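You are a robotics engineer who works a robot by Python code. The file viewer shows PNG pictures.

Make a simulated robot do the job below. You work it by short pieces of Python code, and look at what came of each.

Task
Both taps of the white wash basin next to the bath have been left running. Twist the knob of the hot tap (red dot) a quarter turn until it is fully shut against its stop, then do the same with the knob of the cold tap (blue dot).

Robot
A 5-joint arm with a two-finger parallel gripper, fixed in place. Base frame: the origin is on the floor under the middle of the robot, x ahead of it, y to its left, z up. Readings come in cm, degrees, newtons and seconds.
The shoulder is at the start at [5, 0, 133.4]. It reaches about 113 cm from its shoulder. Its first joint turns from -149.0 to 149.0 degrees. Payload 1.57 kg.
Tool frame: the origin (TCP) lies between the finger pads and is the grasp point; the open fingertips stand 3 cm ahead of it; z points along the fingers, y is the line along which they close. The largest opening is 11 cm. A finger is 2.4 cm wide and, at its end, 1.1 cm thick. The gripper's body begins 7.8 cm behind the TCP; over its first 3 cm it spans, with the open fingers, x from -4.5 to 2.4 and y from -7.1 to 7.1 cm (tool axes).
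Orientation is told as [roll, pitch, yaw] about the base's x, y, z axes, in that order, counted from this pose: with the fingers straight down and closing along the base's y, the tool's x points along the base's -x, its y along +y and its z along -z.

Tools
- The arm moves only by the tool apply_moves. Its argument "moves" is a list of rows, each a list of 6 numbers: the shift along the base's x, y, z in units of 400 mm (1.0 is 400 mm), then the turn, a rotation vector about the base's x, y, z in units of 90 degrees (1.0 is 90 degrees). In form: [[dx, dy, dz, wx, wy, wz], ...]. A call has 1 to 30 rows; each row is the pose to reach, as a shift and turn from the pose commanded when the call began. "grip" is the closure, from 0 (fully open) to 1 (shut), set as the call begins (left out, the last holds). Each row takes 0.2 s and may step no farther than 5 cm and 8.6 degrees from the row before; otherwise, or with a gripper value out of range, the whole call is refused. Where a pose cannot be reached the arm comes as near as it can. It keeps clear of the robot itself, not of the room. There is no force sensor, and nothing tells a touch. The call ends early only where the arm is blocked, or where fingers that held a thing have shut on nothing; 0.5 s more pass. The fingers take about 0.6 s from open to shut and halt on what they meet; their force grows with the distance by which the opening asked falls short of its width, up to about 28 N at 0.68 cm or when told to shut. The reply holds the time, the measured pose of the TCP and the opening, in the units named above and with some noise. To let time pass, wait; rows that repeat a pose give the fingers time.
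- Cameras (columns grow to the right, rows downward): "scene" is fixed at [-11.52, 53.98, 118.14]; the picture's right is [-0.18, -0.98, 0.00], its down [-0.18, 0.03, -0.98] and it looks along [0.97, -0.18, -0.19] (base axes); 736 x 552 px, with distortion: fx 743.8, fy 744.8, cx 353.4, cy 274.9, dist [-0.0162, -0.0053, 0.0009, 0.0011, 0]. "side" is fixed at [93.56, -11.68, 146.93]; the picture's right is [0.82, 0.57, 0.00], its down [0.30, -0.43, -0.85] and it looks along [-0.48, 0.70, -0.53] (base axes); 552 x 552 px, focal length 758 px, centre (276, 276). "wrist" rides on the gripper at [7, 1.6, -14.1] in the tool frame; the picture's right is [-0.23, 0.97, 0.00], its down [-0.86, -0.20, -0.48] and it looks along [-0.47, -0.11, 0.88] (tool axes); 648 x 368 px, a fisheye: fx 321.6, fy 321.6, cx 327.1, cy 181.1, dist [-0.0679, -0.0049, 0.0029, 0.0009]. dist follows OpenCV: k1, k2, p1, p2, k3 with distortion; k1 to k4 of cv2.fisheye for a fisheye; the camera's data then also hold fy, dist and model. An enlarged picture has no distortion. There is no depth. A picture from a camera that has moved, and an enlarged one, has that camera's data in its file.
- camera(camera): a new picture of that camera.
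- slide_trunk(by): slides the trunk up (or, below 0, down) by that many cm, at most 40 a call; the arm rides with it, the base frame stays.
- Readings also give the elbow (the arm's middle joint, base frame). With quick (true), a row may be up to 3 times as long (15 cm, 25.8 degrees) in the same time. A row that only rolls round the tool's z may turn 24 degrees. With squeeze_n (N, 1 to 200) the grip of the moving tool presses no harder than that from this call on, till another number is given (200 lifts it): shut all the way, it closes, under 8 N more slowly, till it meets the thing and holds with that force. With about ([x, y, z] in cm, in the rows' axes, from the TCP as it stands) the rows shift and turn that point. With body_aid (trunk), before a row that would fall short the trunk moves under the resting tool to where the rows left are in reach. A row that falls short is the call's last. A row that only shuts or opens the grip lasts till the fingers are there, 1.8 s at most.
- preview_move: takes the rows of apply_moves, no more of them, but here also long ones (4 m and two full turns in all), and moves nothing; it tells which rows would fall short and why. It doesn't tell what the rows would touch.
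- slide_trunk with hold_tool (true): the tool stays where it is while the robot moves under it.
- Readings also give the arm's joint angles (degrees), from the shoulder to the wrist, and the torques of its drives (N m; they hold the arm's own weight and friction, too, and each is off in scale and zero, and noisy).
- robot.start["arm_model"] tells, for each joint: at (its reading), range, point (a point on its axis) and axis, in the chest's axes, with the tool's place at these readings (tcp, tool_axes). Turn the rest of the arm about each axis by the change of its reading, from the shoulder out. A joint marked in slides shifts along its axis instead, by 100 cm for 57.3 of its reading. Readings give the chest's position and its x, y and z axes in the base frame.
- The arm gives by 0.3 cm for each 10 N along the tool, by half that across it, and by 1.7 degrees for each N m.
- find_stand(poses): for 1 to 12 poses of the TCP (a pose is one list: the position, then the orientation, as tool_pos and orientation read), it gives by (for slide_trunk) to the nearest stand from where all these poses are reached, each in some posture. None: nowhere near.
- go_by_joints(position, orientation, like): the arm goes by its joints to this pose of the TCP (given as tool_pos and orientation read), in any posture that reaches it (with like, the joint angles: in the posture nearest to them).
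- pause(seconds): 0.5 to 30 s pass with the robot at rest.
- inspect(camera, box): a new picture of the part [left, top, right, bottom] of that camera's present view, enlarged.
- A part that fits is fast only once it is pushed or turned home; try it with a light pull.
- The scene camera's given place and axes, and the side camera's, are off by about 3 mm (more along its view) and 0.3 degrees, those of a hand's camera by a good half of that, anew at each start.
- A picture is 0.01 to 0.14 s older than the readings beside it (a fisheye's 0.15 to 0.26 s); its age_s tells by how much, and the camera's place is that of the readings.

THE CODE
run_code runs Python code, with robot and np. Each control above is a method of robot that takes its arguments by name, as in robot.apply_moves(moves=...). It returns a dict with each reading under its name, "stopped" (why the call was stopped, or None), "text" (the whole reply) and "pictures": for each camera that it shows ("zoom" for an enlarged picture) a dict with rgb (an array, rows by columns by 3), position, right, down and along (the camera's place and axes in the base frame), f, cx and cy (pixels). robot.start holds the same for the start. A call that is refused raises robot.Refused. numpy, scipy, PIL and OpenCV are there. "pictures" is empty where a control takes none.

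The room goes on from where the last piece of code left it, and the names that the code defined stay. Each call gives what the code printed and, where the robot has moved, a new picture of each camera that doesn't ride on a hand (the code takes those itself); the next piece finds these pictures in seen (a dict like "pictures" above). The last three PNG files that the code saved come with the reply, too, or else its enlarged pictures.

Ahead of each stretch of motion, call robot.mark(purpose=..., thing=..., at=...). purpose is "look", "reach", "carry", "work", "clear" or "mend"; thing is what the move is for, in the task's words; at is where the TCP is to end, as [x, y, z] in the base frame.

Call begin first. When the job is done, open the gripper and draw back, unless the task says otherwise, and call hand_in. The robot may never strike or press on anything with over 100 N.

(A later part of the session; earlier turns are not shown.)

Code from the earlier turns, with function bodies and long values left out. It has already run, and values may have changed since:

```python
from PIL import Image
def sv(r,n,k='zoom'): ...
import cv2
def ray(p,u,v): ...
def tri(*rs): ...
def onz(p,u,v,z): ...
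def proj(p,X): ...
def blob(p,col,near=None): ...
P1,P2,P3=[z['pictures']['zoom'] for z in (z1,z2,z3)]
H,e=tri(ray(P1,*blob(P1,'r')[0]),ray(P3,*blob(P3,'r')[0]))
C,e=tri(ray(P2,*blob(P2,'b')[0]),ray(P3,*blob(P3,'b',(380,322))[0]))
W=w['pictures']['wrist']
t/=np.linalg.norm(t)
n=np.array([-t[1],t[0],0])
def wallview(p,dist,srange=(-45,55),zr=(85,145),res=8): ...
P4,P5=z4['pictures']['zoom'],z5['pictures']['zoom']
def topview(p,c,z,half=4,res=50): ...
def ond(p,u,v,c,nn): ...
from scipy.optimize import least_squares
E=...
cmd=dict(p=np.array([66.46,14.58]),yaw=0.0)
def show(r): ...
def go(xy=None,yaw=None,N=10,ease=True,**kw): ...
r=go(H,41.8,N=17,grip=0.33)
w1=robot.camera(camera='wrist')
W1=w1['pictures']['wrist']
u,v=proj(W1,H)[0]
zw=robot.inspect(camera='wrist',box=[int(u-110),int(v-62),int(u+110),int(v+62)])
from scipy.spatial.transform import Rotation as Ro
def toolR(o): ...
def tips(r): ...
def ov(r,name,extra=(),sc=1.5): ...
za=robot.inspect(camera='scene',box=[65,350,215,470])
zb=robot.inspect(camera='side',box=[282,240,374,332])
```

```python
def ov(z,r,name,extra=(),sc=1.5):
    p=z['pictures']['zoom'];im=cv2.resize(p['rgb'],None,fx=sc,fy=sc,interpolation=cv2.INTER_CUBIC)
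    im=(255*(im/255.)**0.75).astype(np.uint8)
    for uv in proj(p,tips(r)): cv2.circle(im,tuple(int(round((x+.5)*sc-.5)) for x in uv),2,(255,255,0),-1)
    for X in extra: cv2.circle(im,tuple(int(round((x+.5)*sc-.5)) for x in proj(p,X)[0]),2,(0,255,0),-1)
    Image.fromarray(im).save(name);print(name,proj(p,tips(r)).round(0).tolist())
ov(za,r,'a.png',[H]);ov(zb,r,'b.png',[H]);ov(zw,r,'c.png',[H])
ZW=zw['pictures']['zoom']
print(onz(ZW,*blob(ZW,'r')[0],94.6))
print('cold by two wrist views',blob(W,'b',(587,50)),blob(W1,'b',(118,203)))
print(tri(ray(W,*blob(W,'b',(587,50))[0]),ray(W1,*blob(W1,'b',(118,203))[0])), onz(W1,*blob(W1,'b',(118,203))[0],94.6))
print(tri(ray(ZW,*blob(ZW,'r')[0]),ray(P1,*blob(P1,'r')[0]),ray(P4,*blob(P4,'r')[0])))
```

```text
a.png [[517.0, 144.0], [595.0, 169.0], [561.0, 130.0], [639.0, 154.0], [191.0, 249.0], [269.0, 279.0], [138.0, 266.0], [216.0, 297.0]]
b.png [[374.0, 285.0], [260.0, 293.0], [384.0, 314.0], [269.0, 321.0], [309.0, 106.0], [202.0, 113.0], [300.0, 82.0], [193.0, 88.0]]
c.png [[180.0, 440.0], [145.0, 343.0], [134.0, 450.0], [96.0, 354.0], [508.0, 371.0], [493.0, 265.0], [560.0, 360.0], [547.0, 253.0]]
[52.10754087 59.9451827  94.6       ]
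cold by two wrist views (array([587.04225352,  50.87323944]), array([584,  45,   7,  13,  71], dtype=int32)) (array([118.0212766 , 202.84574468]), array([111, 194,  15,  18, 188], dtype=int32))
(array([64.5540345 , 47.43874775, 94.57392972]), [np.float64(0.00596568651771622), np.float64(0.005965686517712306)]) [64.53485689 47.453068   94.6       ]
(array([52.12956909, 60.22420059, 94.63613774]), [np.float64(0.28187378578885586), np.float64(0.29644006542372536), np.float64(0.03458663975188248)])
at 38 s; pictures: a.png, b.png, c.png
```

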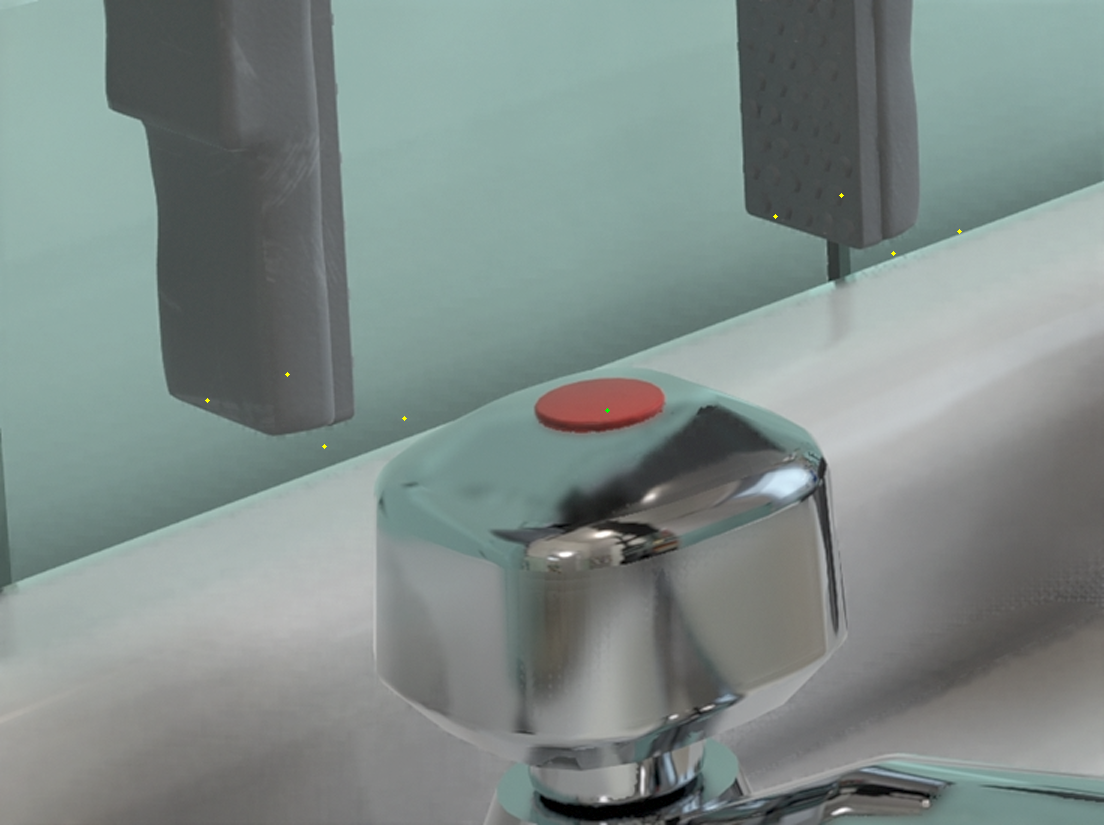

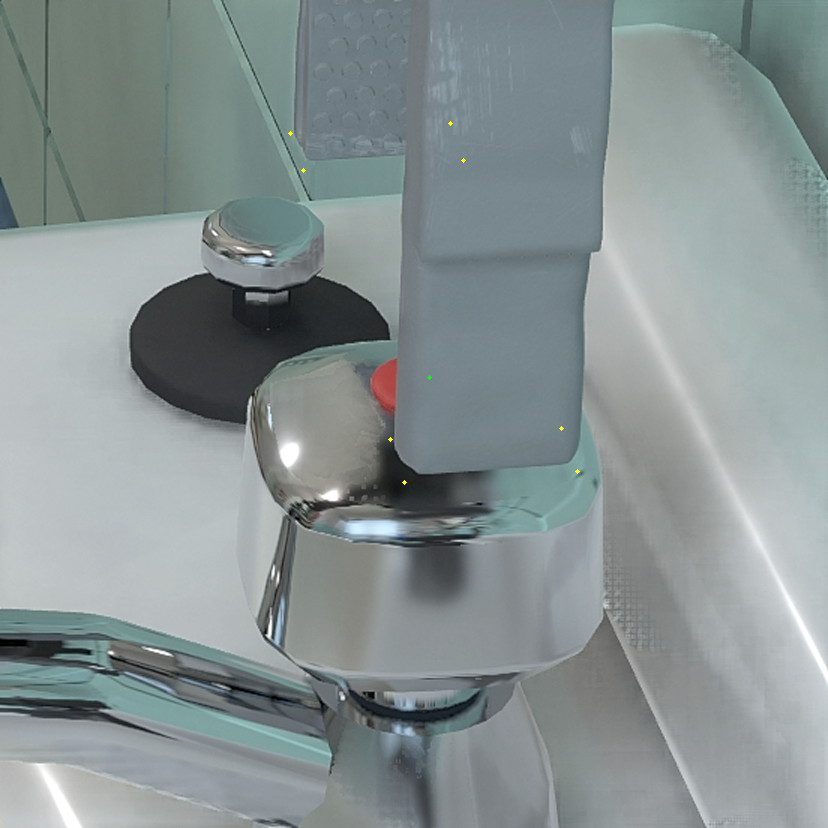

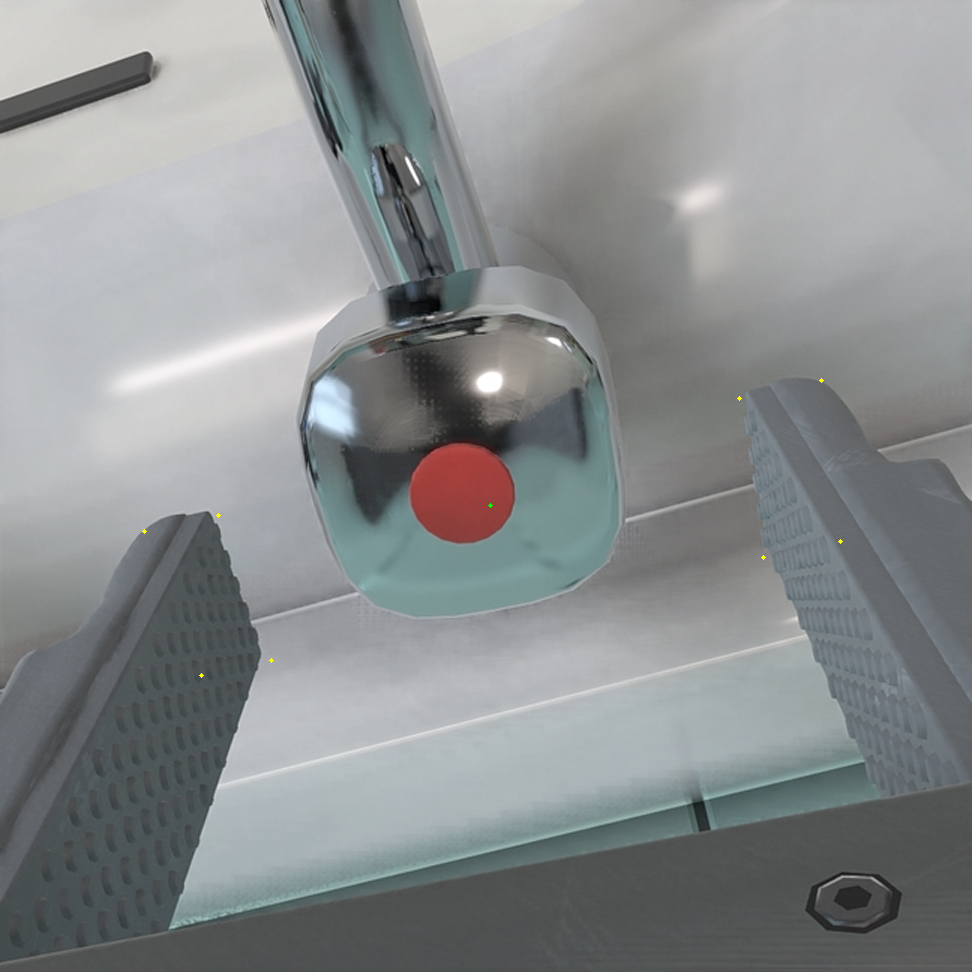

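```python
H2=np.array([52.2,59.98,94.6]);C2=np.array([64.62,47.52,94.6])
robot.mark(purpose='reach',thing='knob of the hot tap (red dot)',at=H2.tolist())
r=robot.slide_trunk(by=-4.4);show(r)
assert r['stopped'] is None
r=go(H2,41.8,N=3,grip=1.0,squeeze_n=28)
assert 4.5<r['opening']<5.4
robot.mark(purpose='work',thing='knob of the hot tap (red dot)',at=H2.tolist())
r=go(yaw=41.8-20,N=4,ease=False)
za=robot.inspect(camera='scene',box=[90,380,270,540]);sv(za,'a.png')
zw=robot.inspect(camera='wrist',box=[214,60,434,184]);sv(zw,'zw.png')
```

```text
{'stopped': None, 'clock': 39.4, 'tool_pos': [52.02, 60.4, 94.62], 'orientation': [-0.1, -0.1, 41.5], 'opening': 7.41, 'joint angles': [-52.1, 0.0, 0.0, 14.1, -0.1, -89.9, 10.6], 'joint torques': [-0.7, 0.0, 0.09, 0.29, -0.06, -0.01, 0.05]}
{'stopped': None, 'clock': 40.8, 'tool_pos': [52.45, 60.08, 94.52], 'orientation': [-0.2, -0.2, 41.7], 'opening': 5.19, 'joint angles': [-51.9, 0.0, 0.0, 13.9, -0.2, -89.8, 10.2], 'joint torques': [0.86, 0.02, 0.09, -1.61, -0.16, -0.39, 0.0]}
{'stopped': None, 'clock': 42.3, 'tool_pos': [52.45, 60.08, 94.52], 'orientation': [-0.2, -0.3, 21.9], 'opening': 5.19, 'joint angles': [-51.9, 0.0, 0.0, 13.9, -0.3, -89.8, 30.0], 'joint torques': [1.04, 0.05, 0.06, -1.9, -0.17, -0.43, 0.1]}
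at 42 s; pictures: scene, side, a.png, zw.png
```

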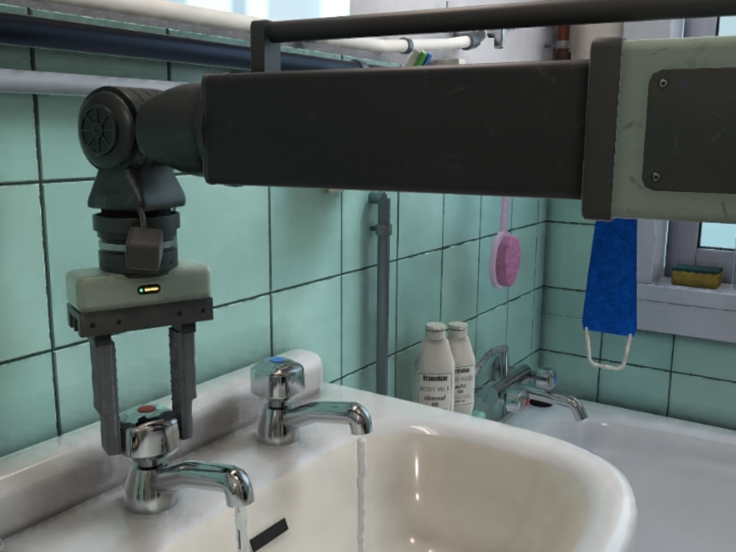

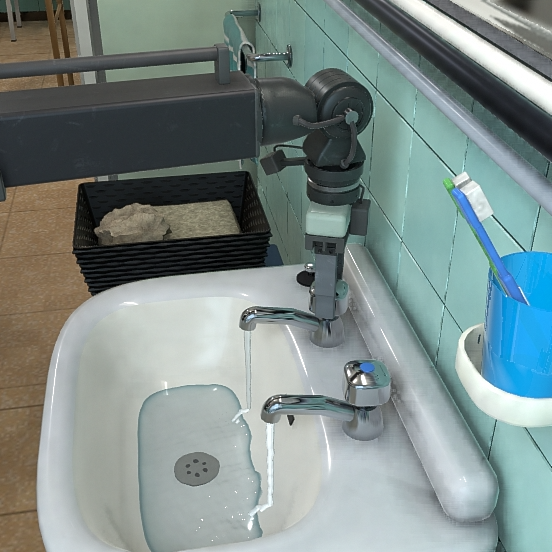

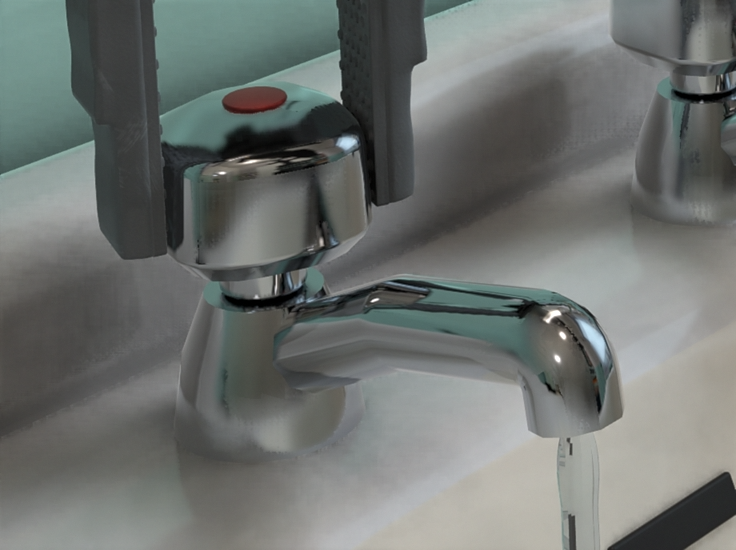

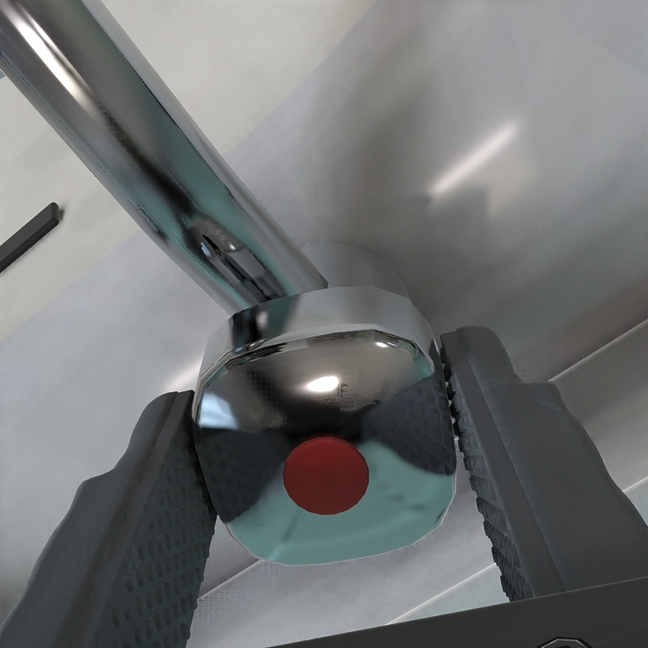

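```python
r=go(yaw=-47.0,N=10,ease=False)
for i in range(4):
    if r['stopped'] or abs(r['joint torques'][6])>0.35 or r['opening']>5.27: break
    r=go(yaw=cmd['yaw']-2.5,N=1)
za=robot.inspect(camera='scene',box=[90,380,270,540]);sv(za,'a.png')
zw2=robot.inspect(camera='wrist',box=[214,60,434,184]);sv(zw2,'zw.png')
```

```text
{'stopped': None, 'clock': 44.6, 'tool_pos': [52.28, 60.06, 94.54], 'orientation': [0.1, -0.4, -46.0], 'opening': 5.12, 'joint angles': [-52.0, 0.0, 0.0, 14.0, -0.5, -90.0, 98.0], 'joint torques': [-0.4, 0.05, 0.09, -1.99, 0.13, -0.52, 0.61]}
at 45 s; pictures: scene, side, a.png, zw.png
```

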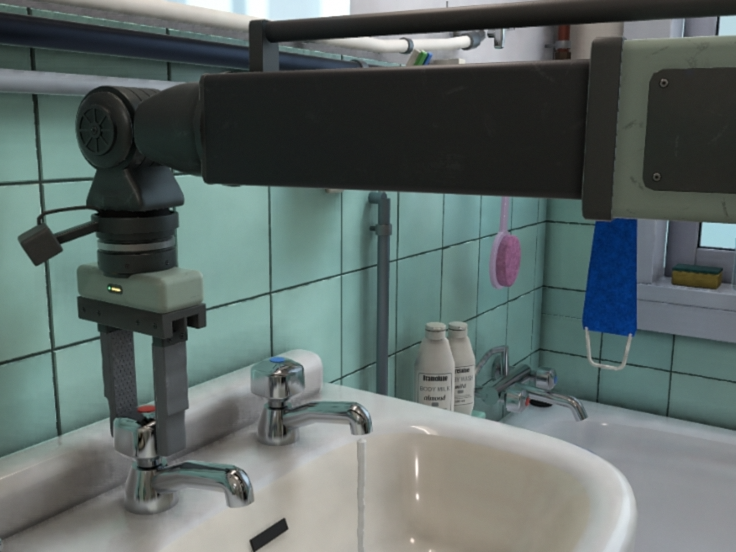

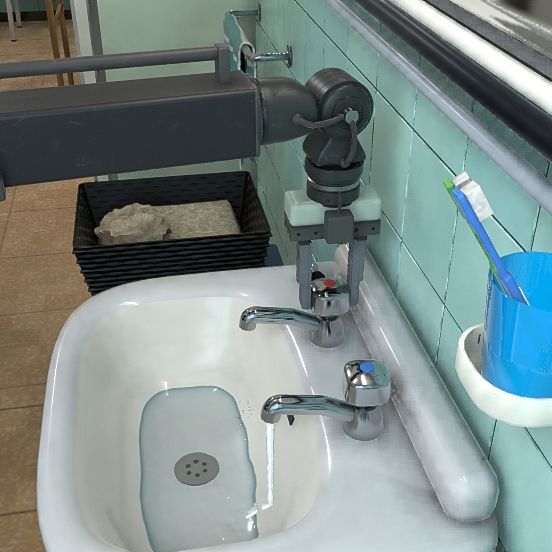

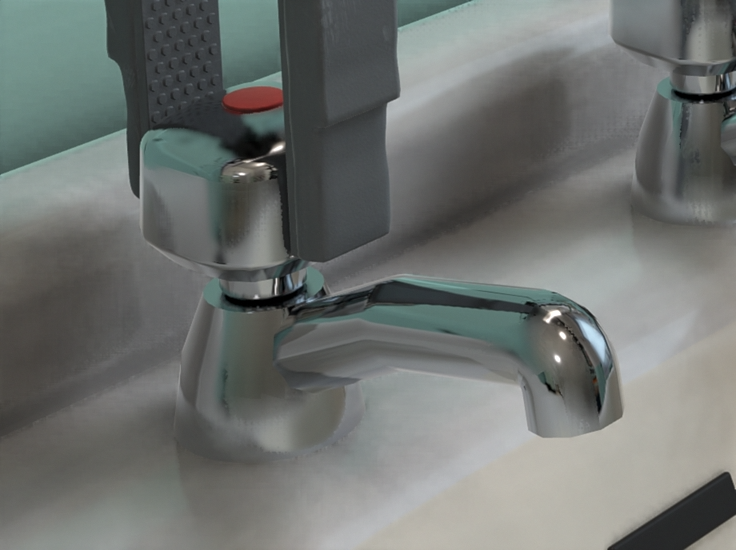

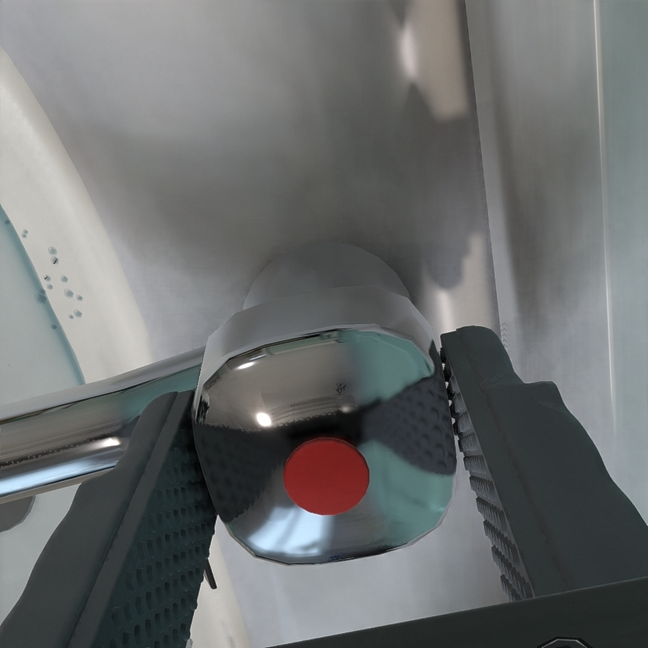

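```python
r=go(yaw=-48.5,N=1)
zb=robot.inspect(camera='scene',box=[90,380,270,540])
zw3=robot.inspect(camera='wrist',box=[214,60,434,184])
A=za['pictures']['zoom']['rgb'][60:320,110:410];B=zb['pictures']['zoom']['rgb'][60:320,110:410]
Image.fromarray(np.vstack([A,B])).resize((600,1040),Image.LANCZOS).save('a.png')
Image.fromarray(np.hstack([z['pictures']['zoom']['rgb'][270:590,170:490] for z in (zw,zw2,zw3)])).resize((1440,480),Image.LANCZOS).save('b.png')
```

```text
{'stopped': None, 'clock': 45.0, 'tool_pos': [52.29, 60.07, 94.55], 'orientation': [0.0, 0.1, -47.0], 'opening': 5.15, 'joint angles': [-51.8, 0.0, 0.0, 14.0, 0.0, -90.0, 98.7], 'joint torques': [1.54, 0.0, 0.09, -3.13, -0.28, -0.55, 0.94]}
at 45 s; pictures: scene, side, a.png, b.png
```

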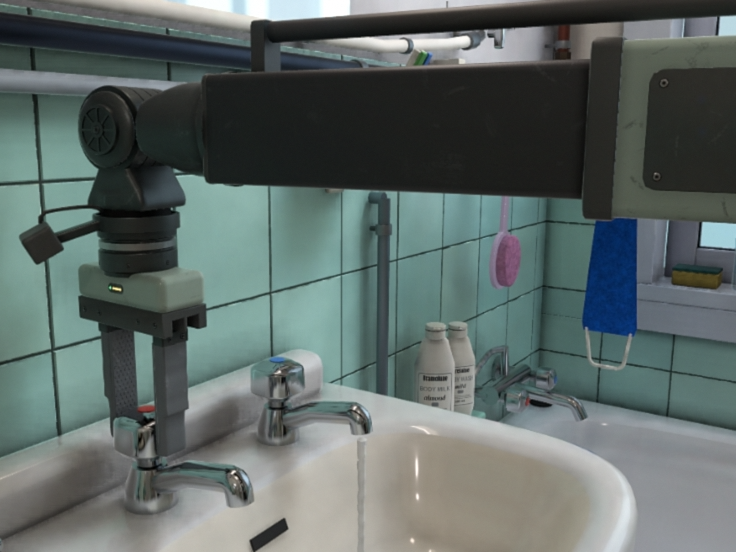

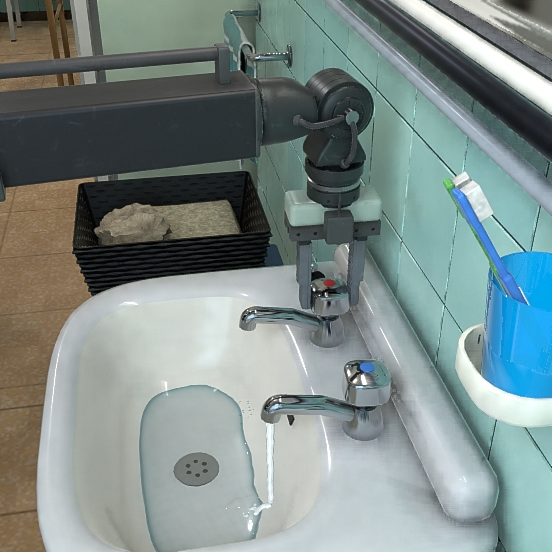

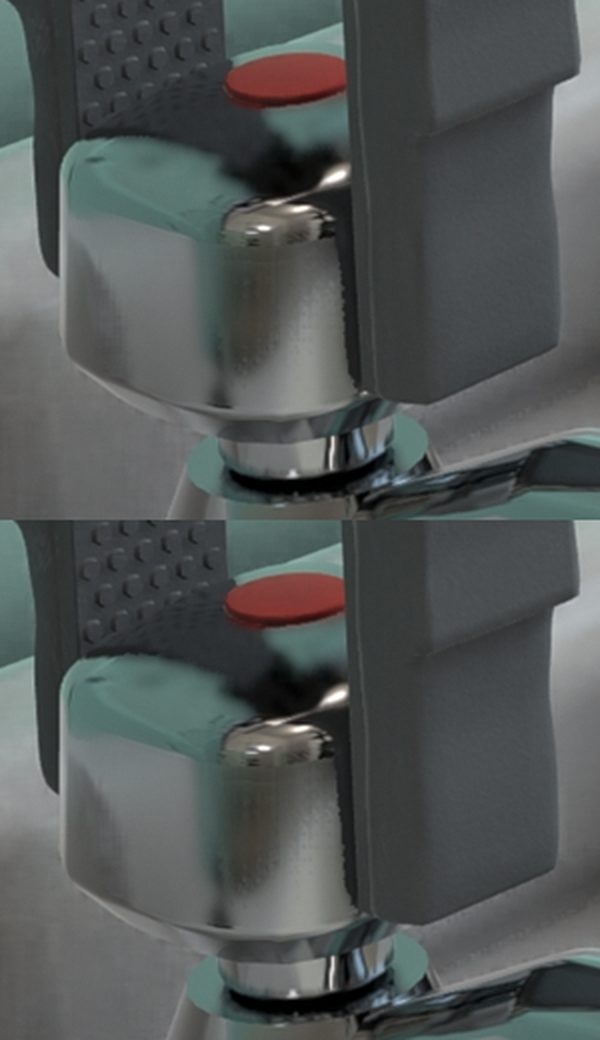

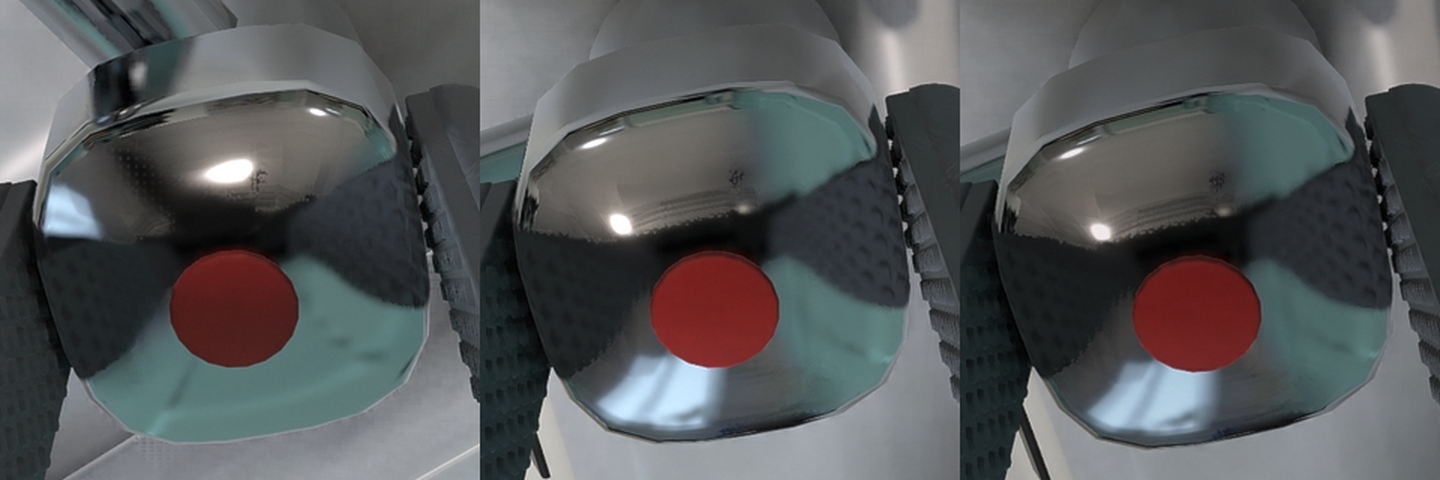

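```python
hot_shut=zb['pictures']['zoom']
robot.mark(purpose='clear',thing='knob of the hot tap (red dot)',at=[52.2,59.98,98.9])
r=go(N=1,grip=0.36)
assert r['opening']>6.7
r=robot.slide_trunk(by=4.3);show(r)
assert r['stopped'] is None and r['tool_pos'][2]>98.3
robot.mark(purpose='reach',thing='knob of the cold tap (blue dot)',at=C2.tolist())
r=go(C2,39.8,N=16)
zw=robot.inspect(camera='wrist',box=[214,80,434,204]);ZW=zw['pictures']['zoom']
ov(zw,r,'c.png',[C2])
bb=blob(ZW,'b',proj(ZW,C2)[0]);print(bb,onz(ZW,*bb[0],94.6))
```

```text
{'stopped': None, 'clock': 45.5, 'tool_pos': [52.29, 60.02, 94.62], 'orientation': [0.0, -0.1, -48.0], 'opening': 7.08, 'joint angles': [-51.8, 0.0, 0.0, 13.9, 0.0, -90.0, 99.8], 'joint torques': [0.03, 0.01, 0.07, -0.07, -0.04, 0.05, 0.03]}
{'stopped': None, 'clock': 47.0, 'tool_pos': [52.21, 60.09, 98.83], 'orientation': [0.0, 0.0, -48.4], 'opening': 7.08, 'joint angles': [-51.8, 0.0, 0.0, 14.0, 0.0, -90.0, 100.2], 'joint torques': [0.15, 0.06, 0.08, 0.17, 0.01, 0.0, 0.01]}
{'stopped': None, 'clock': 48.6, 'tool_pos': [56.9, 55.49, 98.82], 'orientation': [0.3, -0.1, -16.5], 'opening': 7.08, 'joint angles': [-47.0, 0.0, 0.0, 13.6, 0.0, -89.7, 63.5], 'joint torques': [-0.74, 0.01, 0.1, 0.3, -0.06, -0.01, 0.07]}
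c.png [[194.0, 436.0], [160.0, 340.0], [148.0, 446.0], [111.0, 351.0], [505.0, 371.0], [489.0, 266.0], [556.0, 360.0], [543.0, 254.0]]
Traceback (most recent call last):
  File "code12", line 11, in <module>
    bb=blob(ZW,'b',proj(ZW,C2)[0]);print(bb,onz(ZW,*bb[0],94.6))
  File "code2", line 36, in blob
    i=max(idx,key=lambda i:st[i,4]) if near is None else min(idx,key=lambda i:np.hypot(*(ce[i]-near)))
                                                         ~~~^^^^^^^^^^^^^^^^^^^^^^^^^^^^^^^^^^^^^^^^^^
ValueError: min() iterable argument is empty
at 49 s; pictures: scene, side, c.png
```

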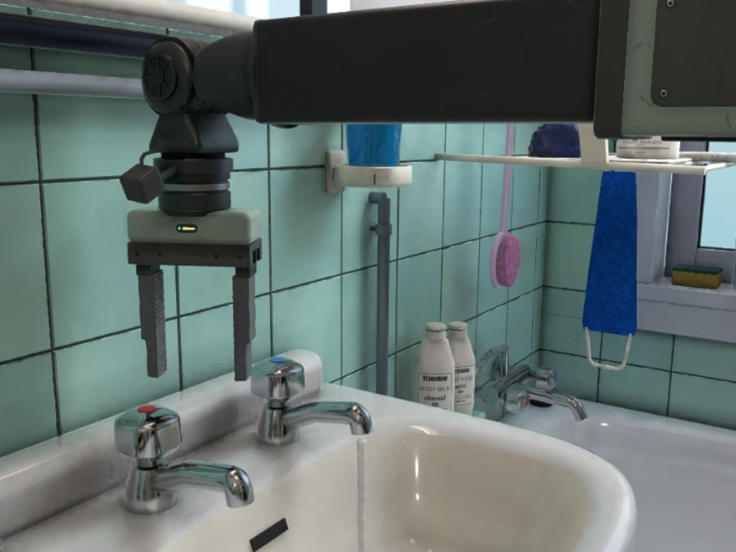

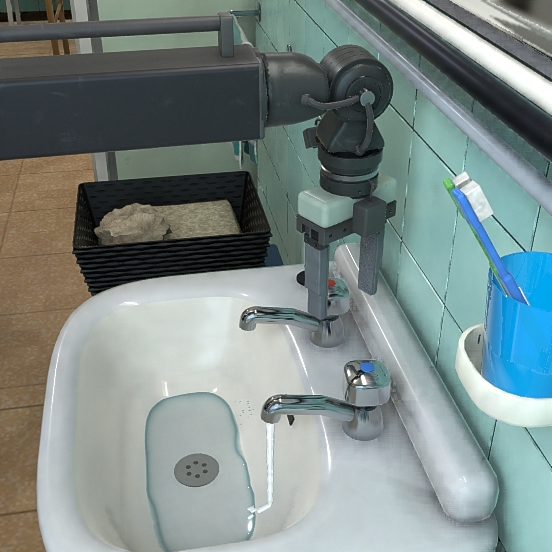

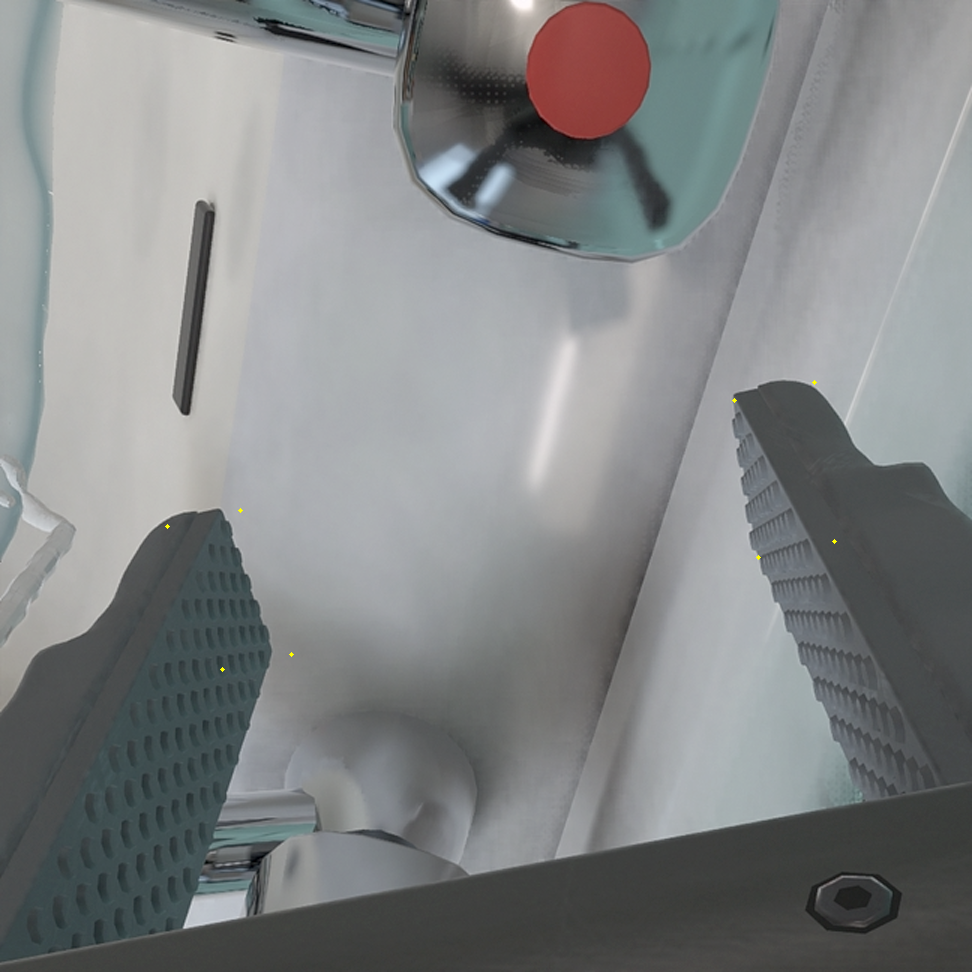

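```python
print(r['text'])
p0=np.array(r['tool_pos'][:2]);y0=r['orientation'][2]
d=C2[:2]-p0;a=39.8-y0
for N in (8,10):
    rows=[[float(d[0]*k/40),float(d[1]*k/40),0,0,0,float(a*k/90)] for k in np.arange(1,N+1)/N]
    print(robot.preview_move(moves=rows)['text'])
```

```text
clock: 48.6
tool_pos: [56.9, 55.49, 98.82]
orientation: [0.3, -0.1, -16.5]
opening: 7.08
joint angles: [-47.0, 0.0, 0.0, 13.6, 0.0, -89.7, 63.5]
joint torques: [-0.74, 0.01, 0.1, 0.3, -0.06, -0.01, 0.07]
elbow: [49.93, 48.01, 122.27]
out of reach, approached as far as the arm can: row 7 (row 7: the arm can't take that pose from this posture; short by 0.8 cm and 4.0 degrees)
joints allow a turn about the tool's z of: [100.0, -230.0]
trunk travel left (down, up): [-72.2, 24.8]
chest position: [-0.01, -0.04, 122.64]
chest axes: [[1.0, 0.0, 0.0], [0.0, 1.0, 0.0], [0.0, 0.0, 1.0]]
would fall short: row 5, 6, 7, 8 (row 5: the arm can't take that pose from this posture; short by 1.4 cm and 7.0 degrees; no clear posture reaches the last pose from here; with body_aid the robot looks for a place from which the rows are in reach)
would fall short: row 5, 6, 7, 8, 9, 10 (row 5: the arm can't take that pose from this posture; short by 0.6 cm and 3.0 degrees; no clear posture reaches the last pose from here; with body_aid the robot looks for a place from which the rows are in reach)
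at 49 s; pictures: scene, side
```

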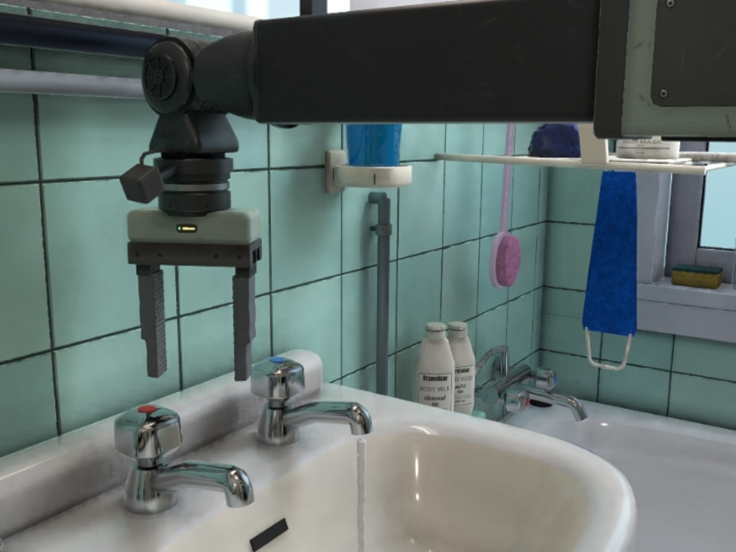

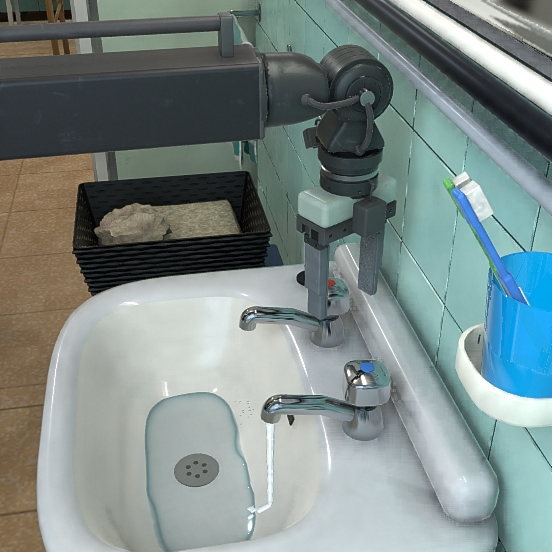

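```python
def mk(d,a,N,dz=0,ease=False):
    u=np.arange(1,N+1)/N;s=u*u*(3-2*u) if ease else u
    return [[float(d[0]*k/40),float(d[1]*k/40),float(dz/40),0,0,float(a*k/90)] for k in s]
for dz in (-0.1,-0.05,-0.02,0.02,0.05,0.1,0.2):
    print(dz,robot.preview_move(moves=mk(d,a,11,dz,True))['text'][:150])
print(robot.preview_move(moves=mk(d,a,1))['text'][:150])
print(robot.preview_move(moves=mk(d,0,8))['text'][:150])
print(robot.preview_move(moves=mk(d*0,a,8))['text'][:150])
```

```text
-0.1 would fall short: row 3, 4, 5, 6, 7, 8, 9, 10, 11 (row 3: the arm can't take that pose from this posture; short by 0.6 cm and 3.0 degrees; no clear po
-0.05 would fall short: row 4, 5, 6, 7, 8, 9, 10, 11 (row 4: the arm can't take that pose from this posture; short by 1.3 cm and 7.0 degrees; no clear postu
-0.02 would fall short: row 5, 6, 7, 8, 9, 10, 11 (row 5: the arm can't take that pose from this posture; short by 1.5 cm and 7.0 degrees; no clear posture 
0.02 would fall short: row 5, 6, 7, 8, 9, 10, 11 (row 5: the arm can't take that pose from this posture; short by 0.8 cm and 4.0 degrees; no clear posture 
0.05 would fall short: row 5, 6, 7, 9 (row 5: the arm can't take that pose from this posture; short by 0.8 cm and 4.0 degrees; no clear posture reaches the
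0.1 every row is in reach
0.2 every row is in reach
would fall short: row 1 (row 1: the arm can't take that pose from this posture; short by 4.2 cm and 21.0 degrees; no clear posture reaches the last po
would fall short: row 5, 6, 7, 8 (row 5: the arm can't take that pose from this posture; short by 1.4 cm and 0.0 degrees; no clear posture reaches the
would fall short: row 5, 6, 7, 8 (row 5: the arm can't take that pose from this posture; short by 0.3 cm and 4.0 degrees; no clear posture reaches the
at 49 s; pictures: scene, side
```

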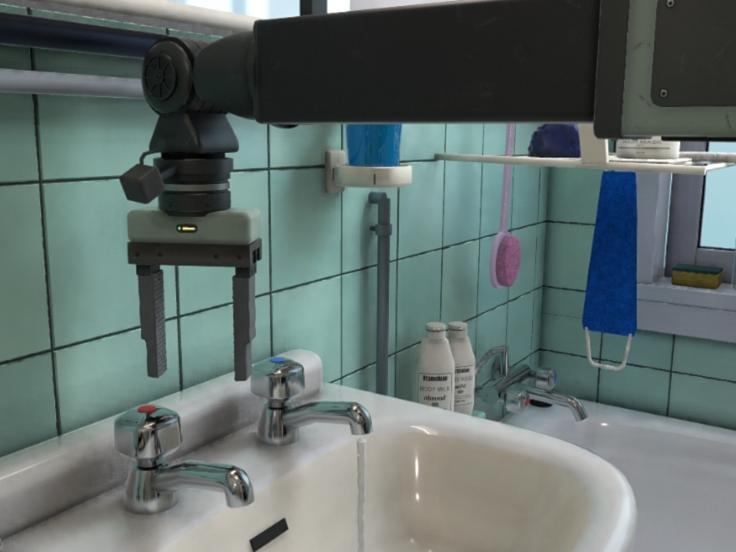

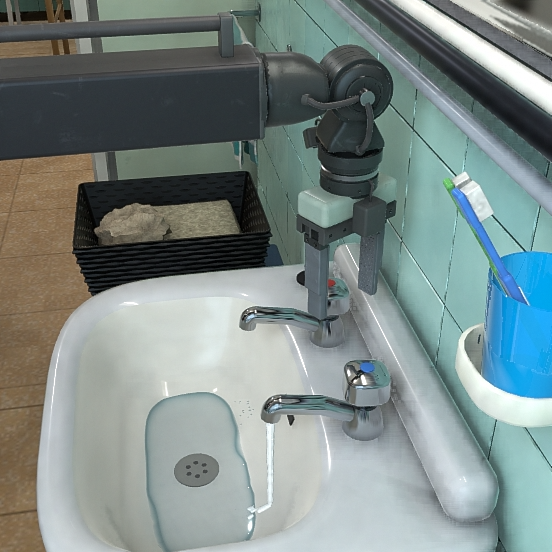

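```python
R0=Ro.from_euler('xyz',r['orientation'],degrees=True);R1=Ro.from_euler('xyz',[0,0,39.8],degrees=True)
rv=(R1*R0.inv()).as_rotvec(degrees=True)
u=np.arange(1,12)/11;s=u*u*(3-2*u)
rows=[[float(d[0]*k/40),float(d[1]*k/40),0.15/40]+(rv*k/90).tolist() for k in s]
pv=robot.preview_move(moves=rows)['text'];print(pv);assert 'every row' in pv
robot.mark(purpose='reach',thing='knob of the cold tap (blue dot)',at=C2.tolist())
r=robot.apply_moves(moves=rows);print(r['text'])
zw=robot.inspect(camera='wrist',box=[214,80,434,204]);ZW=zw['pictures']['zoom']
ov(zw,r,'c.png',[C2])
bb=blob(ZW,'b',proj(ZW,C2)[0]);print(bb,onz(ZW,*bb[0],94.6))
```

```text
every row is in reach
clock: 51.3
tool_pos: [64.46, 47.52, 98.87]
orientation: [-0.1, -0.1, 39.7]
opening: 7.08
joint angles: [-38.7, 0.0, 0.0, 13.8, -0.1, -89.9, -1.1]
joint torques: [-0.46, 0.05, 0.08, -0.06, -0.07, 0.0, 0.06]
elbow: [56.61, 41.29, 122.53]
joints allow a turn about the tool's z of: [170.0, -170.0]
trunk travel left (down, up): [-72.2, 24.8]
chest position: [-0.01, -0.03, 122.64]
chest axes: [[1.0, 0.0, 0.0], [0.0, 1.0, -0.0001], [0.0, 0.0001, 1.0]]
c.png [[188.0, 437.0], [153.0, 339.0], [141.0, 447.0], [104.0, 350.0], [503.0, 371.0], [486.0, 265.0], [554.0, 361.0], [541.0, 253.0]]
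(array([326.2446458 , 339.94783086]), array([ 291,  307,   71,   67, 3642], dtype=int32)) [64.64697205 47.51532    94.6       ]
at 51 s; pictures: scene, side, c.png
```

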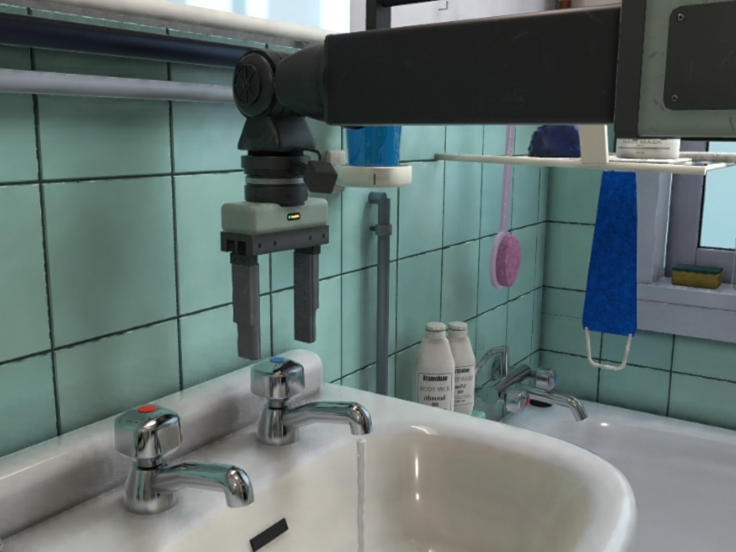

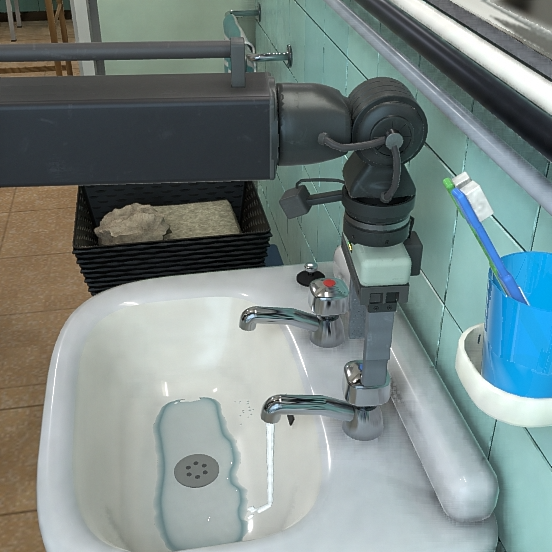

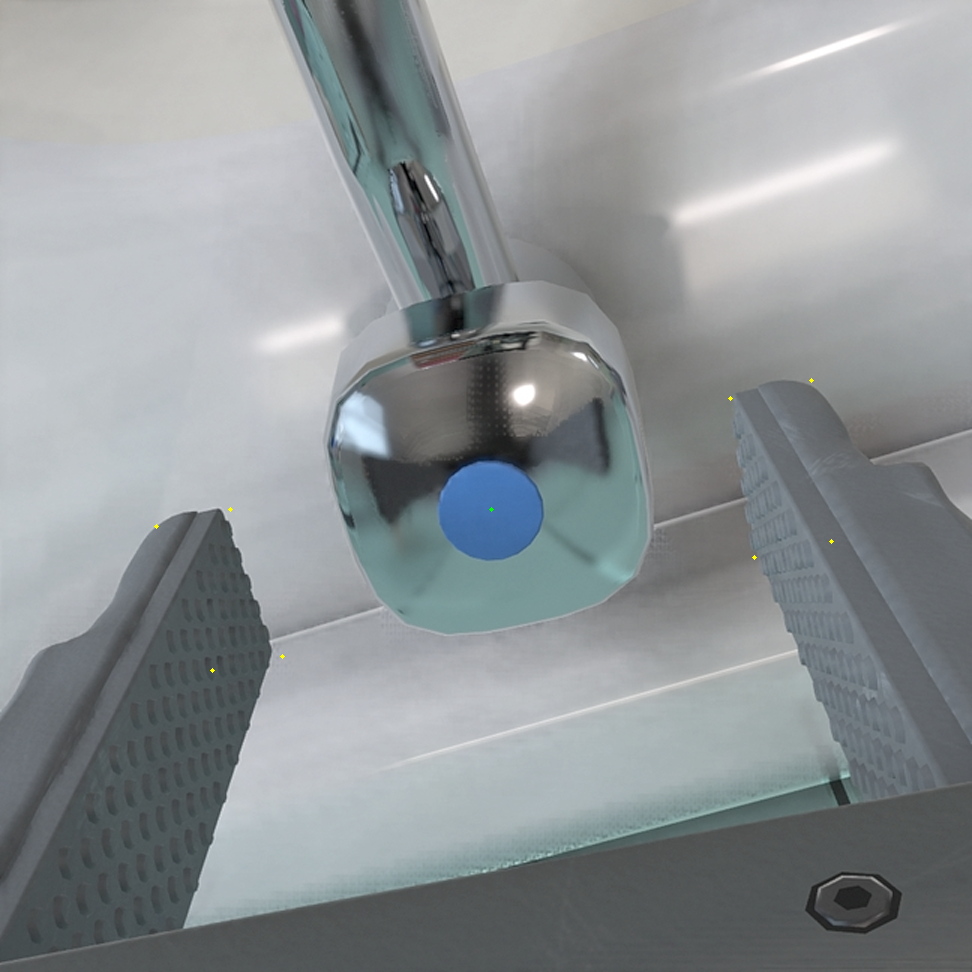

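```python
cmd=dict(p=np.array([64.5,47.52]),yaw=39.8)
def go(xy=None,yaw=None,N=10,ease=True,s=None,**kw):
    xy=cmd['p'] if xy is None else np.array(xy[:2],float); yaw=cmd['yaw'] if yaw is None else yaw
    d=xy-cmd['p'];a=yaw-cmd['yaw'];u=np.arange(1,N+1)/N
    if s is None: s=u*u*(3-2*u) if ease else u
    for dz in (0,0.08,-0.08,0.15,-0.15,0.25,-0.25):
        rows=[[float(d[0]*k/40),float(d[1]*k/40),dz/40,0,0,float(a*k/90)] for k in s]
        if 'every row' in robot.preview_move(moves=rows)['text']: break
    else: raise RuntimeError('not in reach')
    r=robot.apply_moves(moves=rows,**kw)
    cmd['p']=xy;cmd['yaw']=yaw;print('dz',dz);show(r)
    assert 'out of reach' not in r['text'],r['text']
    return r
C3=[64.7,47.55,94.6]
robot.mark(purpose='reach',thing='knob of the cold tap (blue dot)',at=C3)
r=robot.slide_trunk(by=-4.3);show(r)
assert r['stopped'] is None
r=go(C3,39.8,N=2,grip=1.0,squeeze_n=28)
assert 4.5<r['opening']<5.4
robot.mark(purpose='work',thing='knob of the cold tap (blue dot)',at=C3)
st=np.array([3,6,8,8,8,8,8,8,8,8,6.5,4.5,3.3]);s=np.cumsum(st)/st.sum()
r=go(yaw=-47.5,s=s)
za=robot.inspect(camera='scene',box=[230,330,390,470]);sv(za,'a.png')
zw2=robot.inspect(camera='wrist',box=[214,60,434,184]);sv(zw2,'zw.png')
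```

```text
{'stopped': None, 'clock': 52.4, 'tool_pos': [64.38, 47.53, 94.45], 'orientation': [-0.1, -0.1, 39.7], 'opening': 7.08, 'joint angles': [-38.7, 0.0, 0.0, 13.8, -0.1, -89.9, -1.0], 'joint torques': [0.41, 0.02, 0.06, 0.18, 0.01, -0.01, 0.02]}
dz 0
{'stopped': None, 'clock': 53.5, 'tool_pos': [64.56, 47.61, 94.47], 'orientation': [-0.3, -0.1, 39.8], 'opening': 5.16, 'joint angles': [-38.7, 0.0, 0.0, 13.9, -0.3, -89.9, -1.0], 'joint torques': [1.4, -0.01, 0.06, 0.62, -0.3, 0.09, 0.01]}
dz 0
{'stopped': None, 'clock': 56.4, 'tool_pos': [64.52, 47.8, 94.51], 'orientation': [-0.1, 0.0, -46.2], 'opening': 5.16, 'joint angles': [-38.7, 0.0, 0.0, 14.0, 0.0, -90.1, 84.8], 'joint torques': [3.17, 0.03, 0.08, -3.94, -0.32, -1.01, 0.84]}
at 57 s; pictures: scene, side, a.png, zw.png
```

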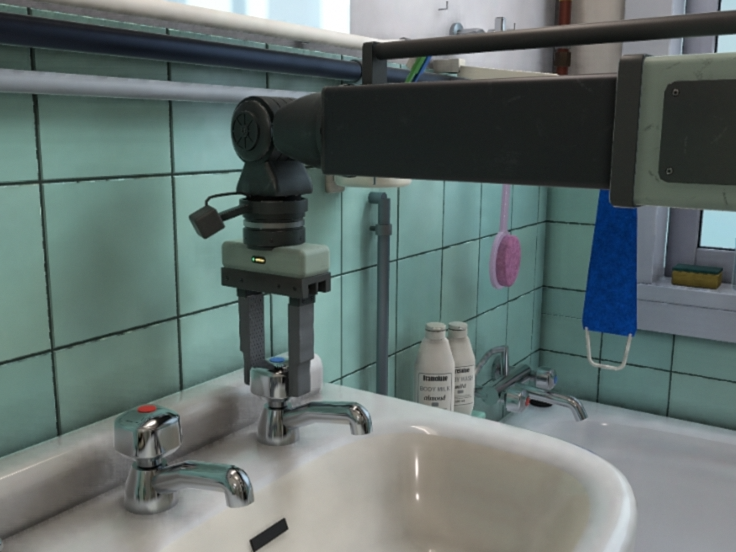

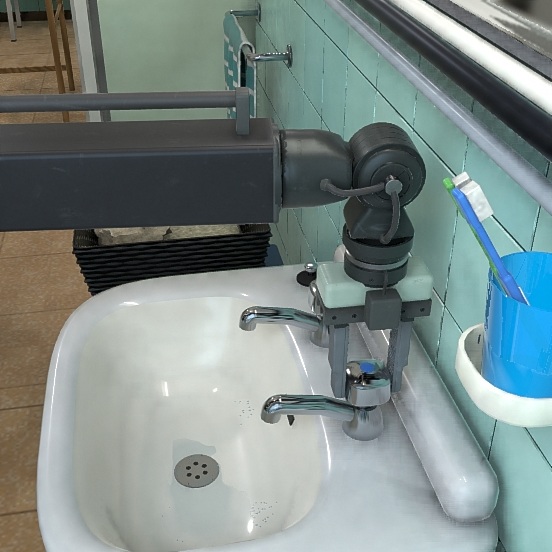

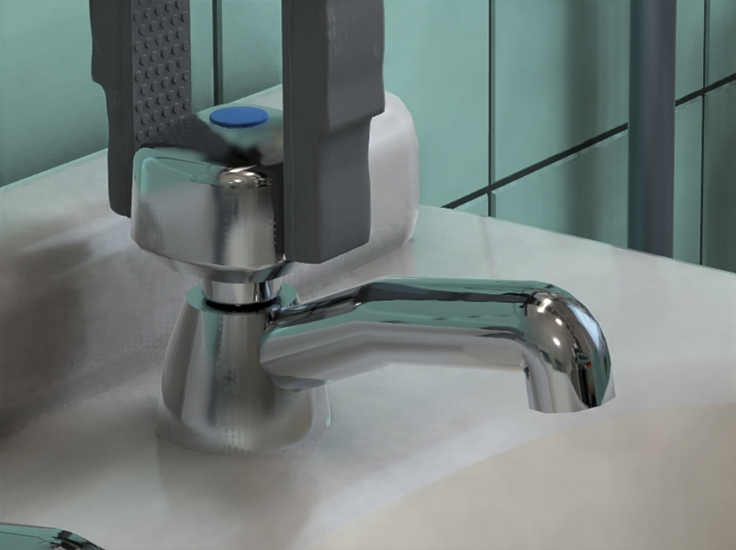

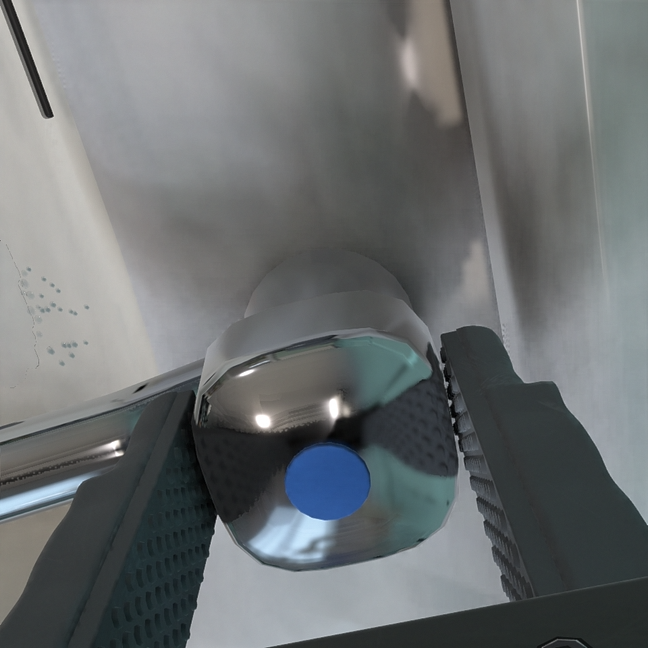

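```python
cold_shut=za['pictures']['zoom']
end=np.array(C3[:2])-16*n[:2]
robot.mark(purpose='clear',thing='knob of the cold tap (blue dot)',at=[float(end[0]),float(end[1]),100.5])
r=go(N=1,grip=0.36)
assert r['opening']>6.7
r=robot.slide_trunk(by=6.0);show(r)
assert r['stopped'] is None and r['tool_pos'][2]>99.8
r=go(end,N=7,grip=0.0)
h=robot.inspect(camera='scene',box=[90,380,270,540])['pictures']['zoom'];c=robot.inspect(camera='scene',box=[230,330,390,470])['pictures']['zoom']
Image.fromarray(np.vstack([np.hstack([hot_shut['rgb'],cold_shut['rgb']]),np.hstack([h['rgb'],c['rgb']])])).save('a.png')
sv(robot.inspect(camera='side',box=[230,250,430,450]),'b.png')
```

```text
dz 0
{'stopped': None, 'clock': 57.5, 'tool_pos': [64.53, 47.53, 94.39], 'orientation': [-0.1, 0.0, -47.6], 'opening': 7.08, 'joint angles': [-38.6, 0.0, 0.0, 13.9, 0.0, -90.1, 86.2], 'joint torques': [-0.64, 0.0, 0.11, 0.17, -0.01, -0.05, 0.06]}
{'stopped': None, 'clock': 58.7, 'tool_pos': [64.59, 47.52, 100.48], 'orientation': [-0.1, 0.0, -47.7], 'opening': 7.08, 'joint angles': [-38.6, 0.0, 0.0, 13.9, 0.0, -90.1, 86.3], 'joint torques': [-0.01, 0.06, 0.1, -0.03, -0.01, -0.01, 0.02]}
dz 0
{'stopped': None, 'clock': 60.5, 'tool_pos': [53.05, 36.03, 100.52], 'orientation': [0.0, 0.0, -47.6], 'opening': 10.94, 'joint angles': [-36.9, 0.0, 0.0, 4.6, 0.0, -90.0, 84.5], 'joint torques': [0.24, 0.0, 0.1, 0.12, 0.0, -0.05, 0.01]}
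at 61 s; pictures: scene, side, a.png, b.png
```

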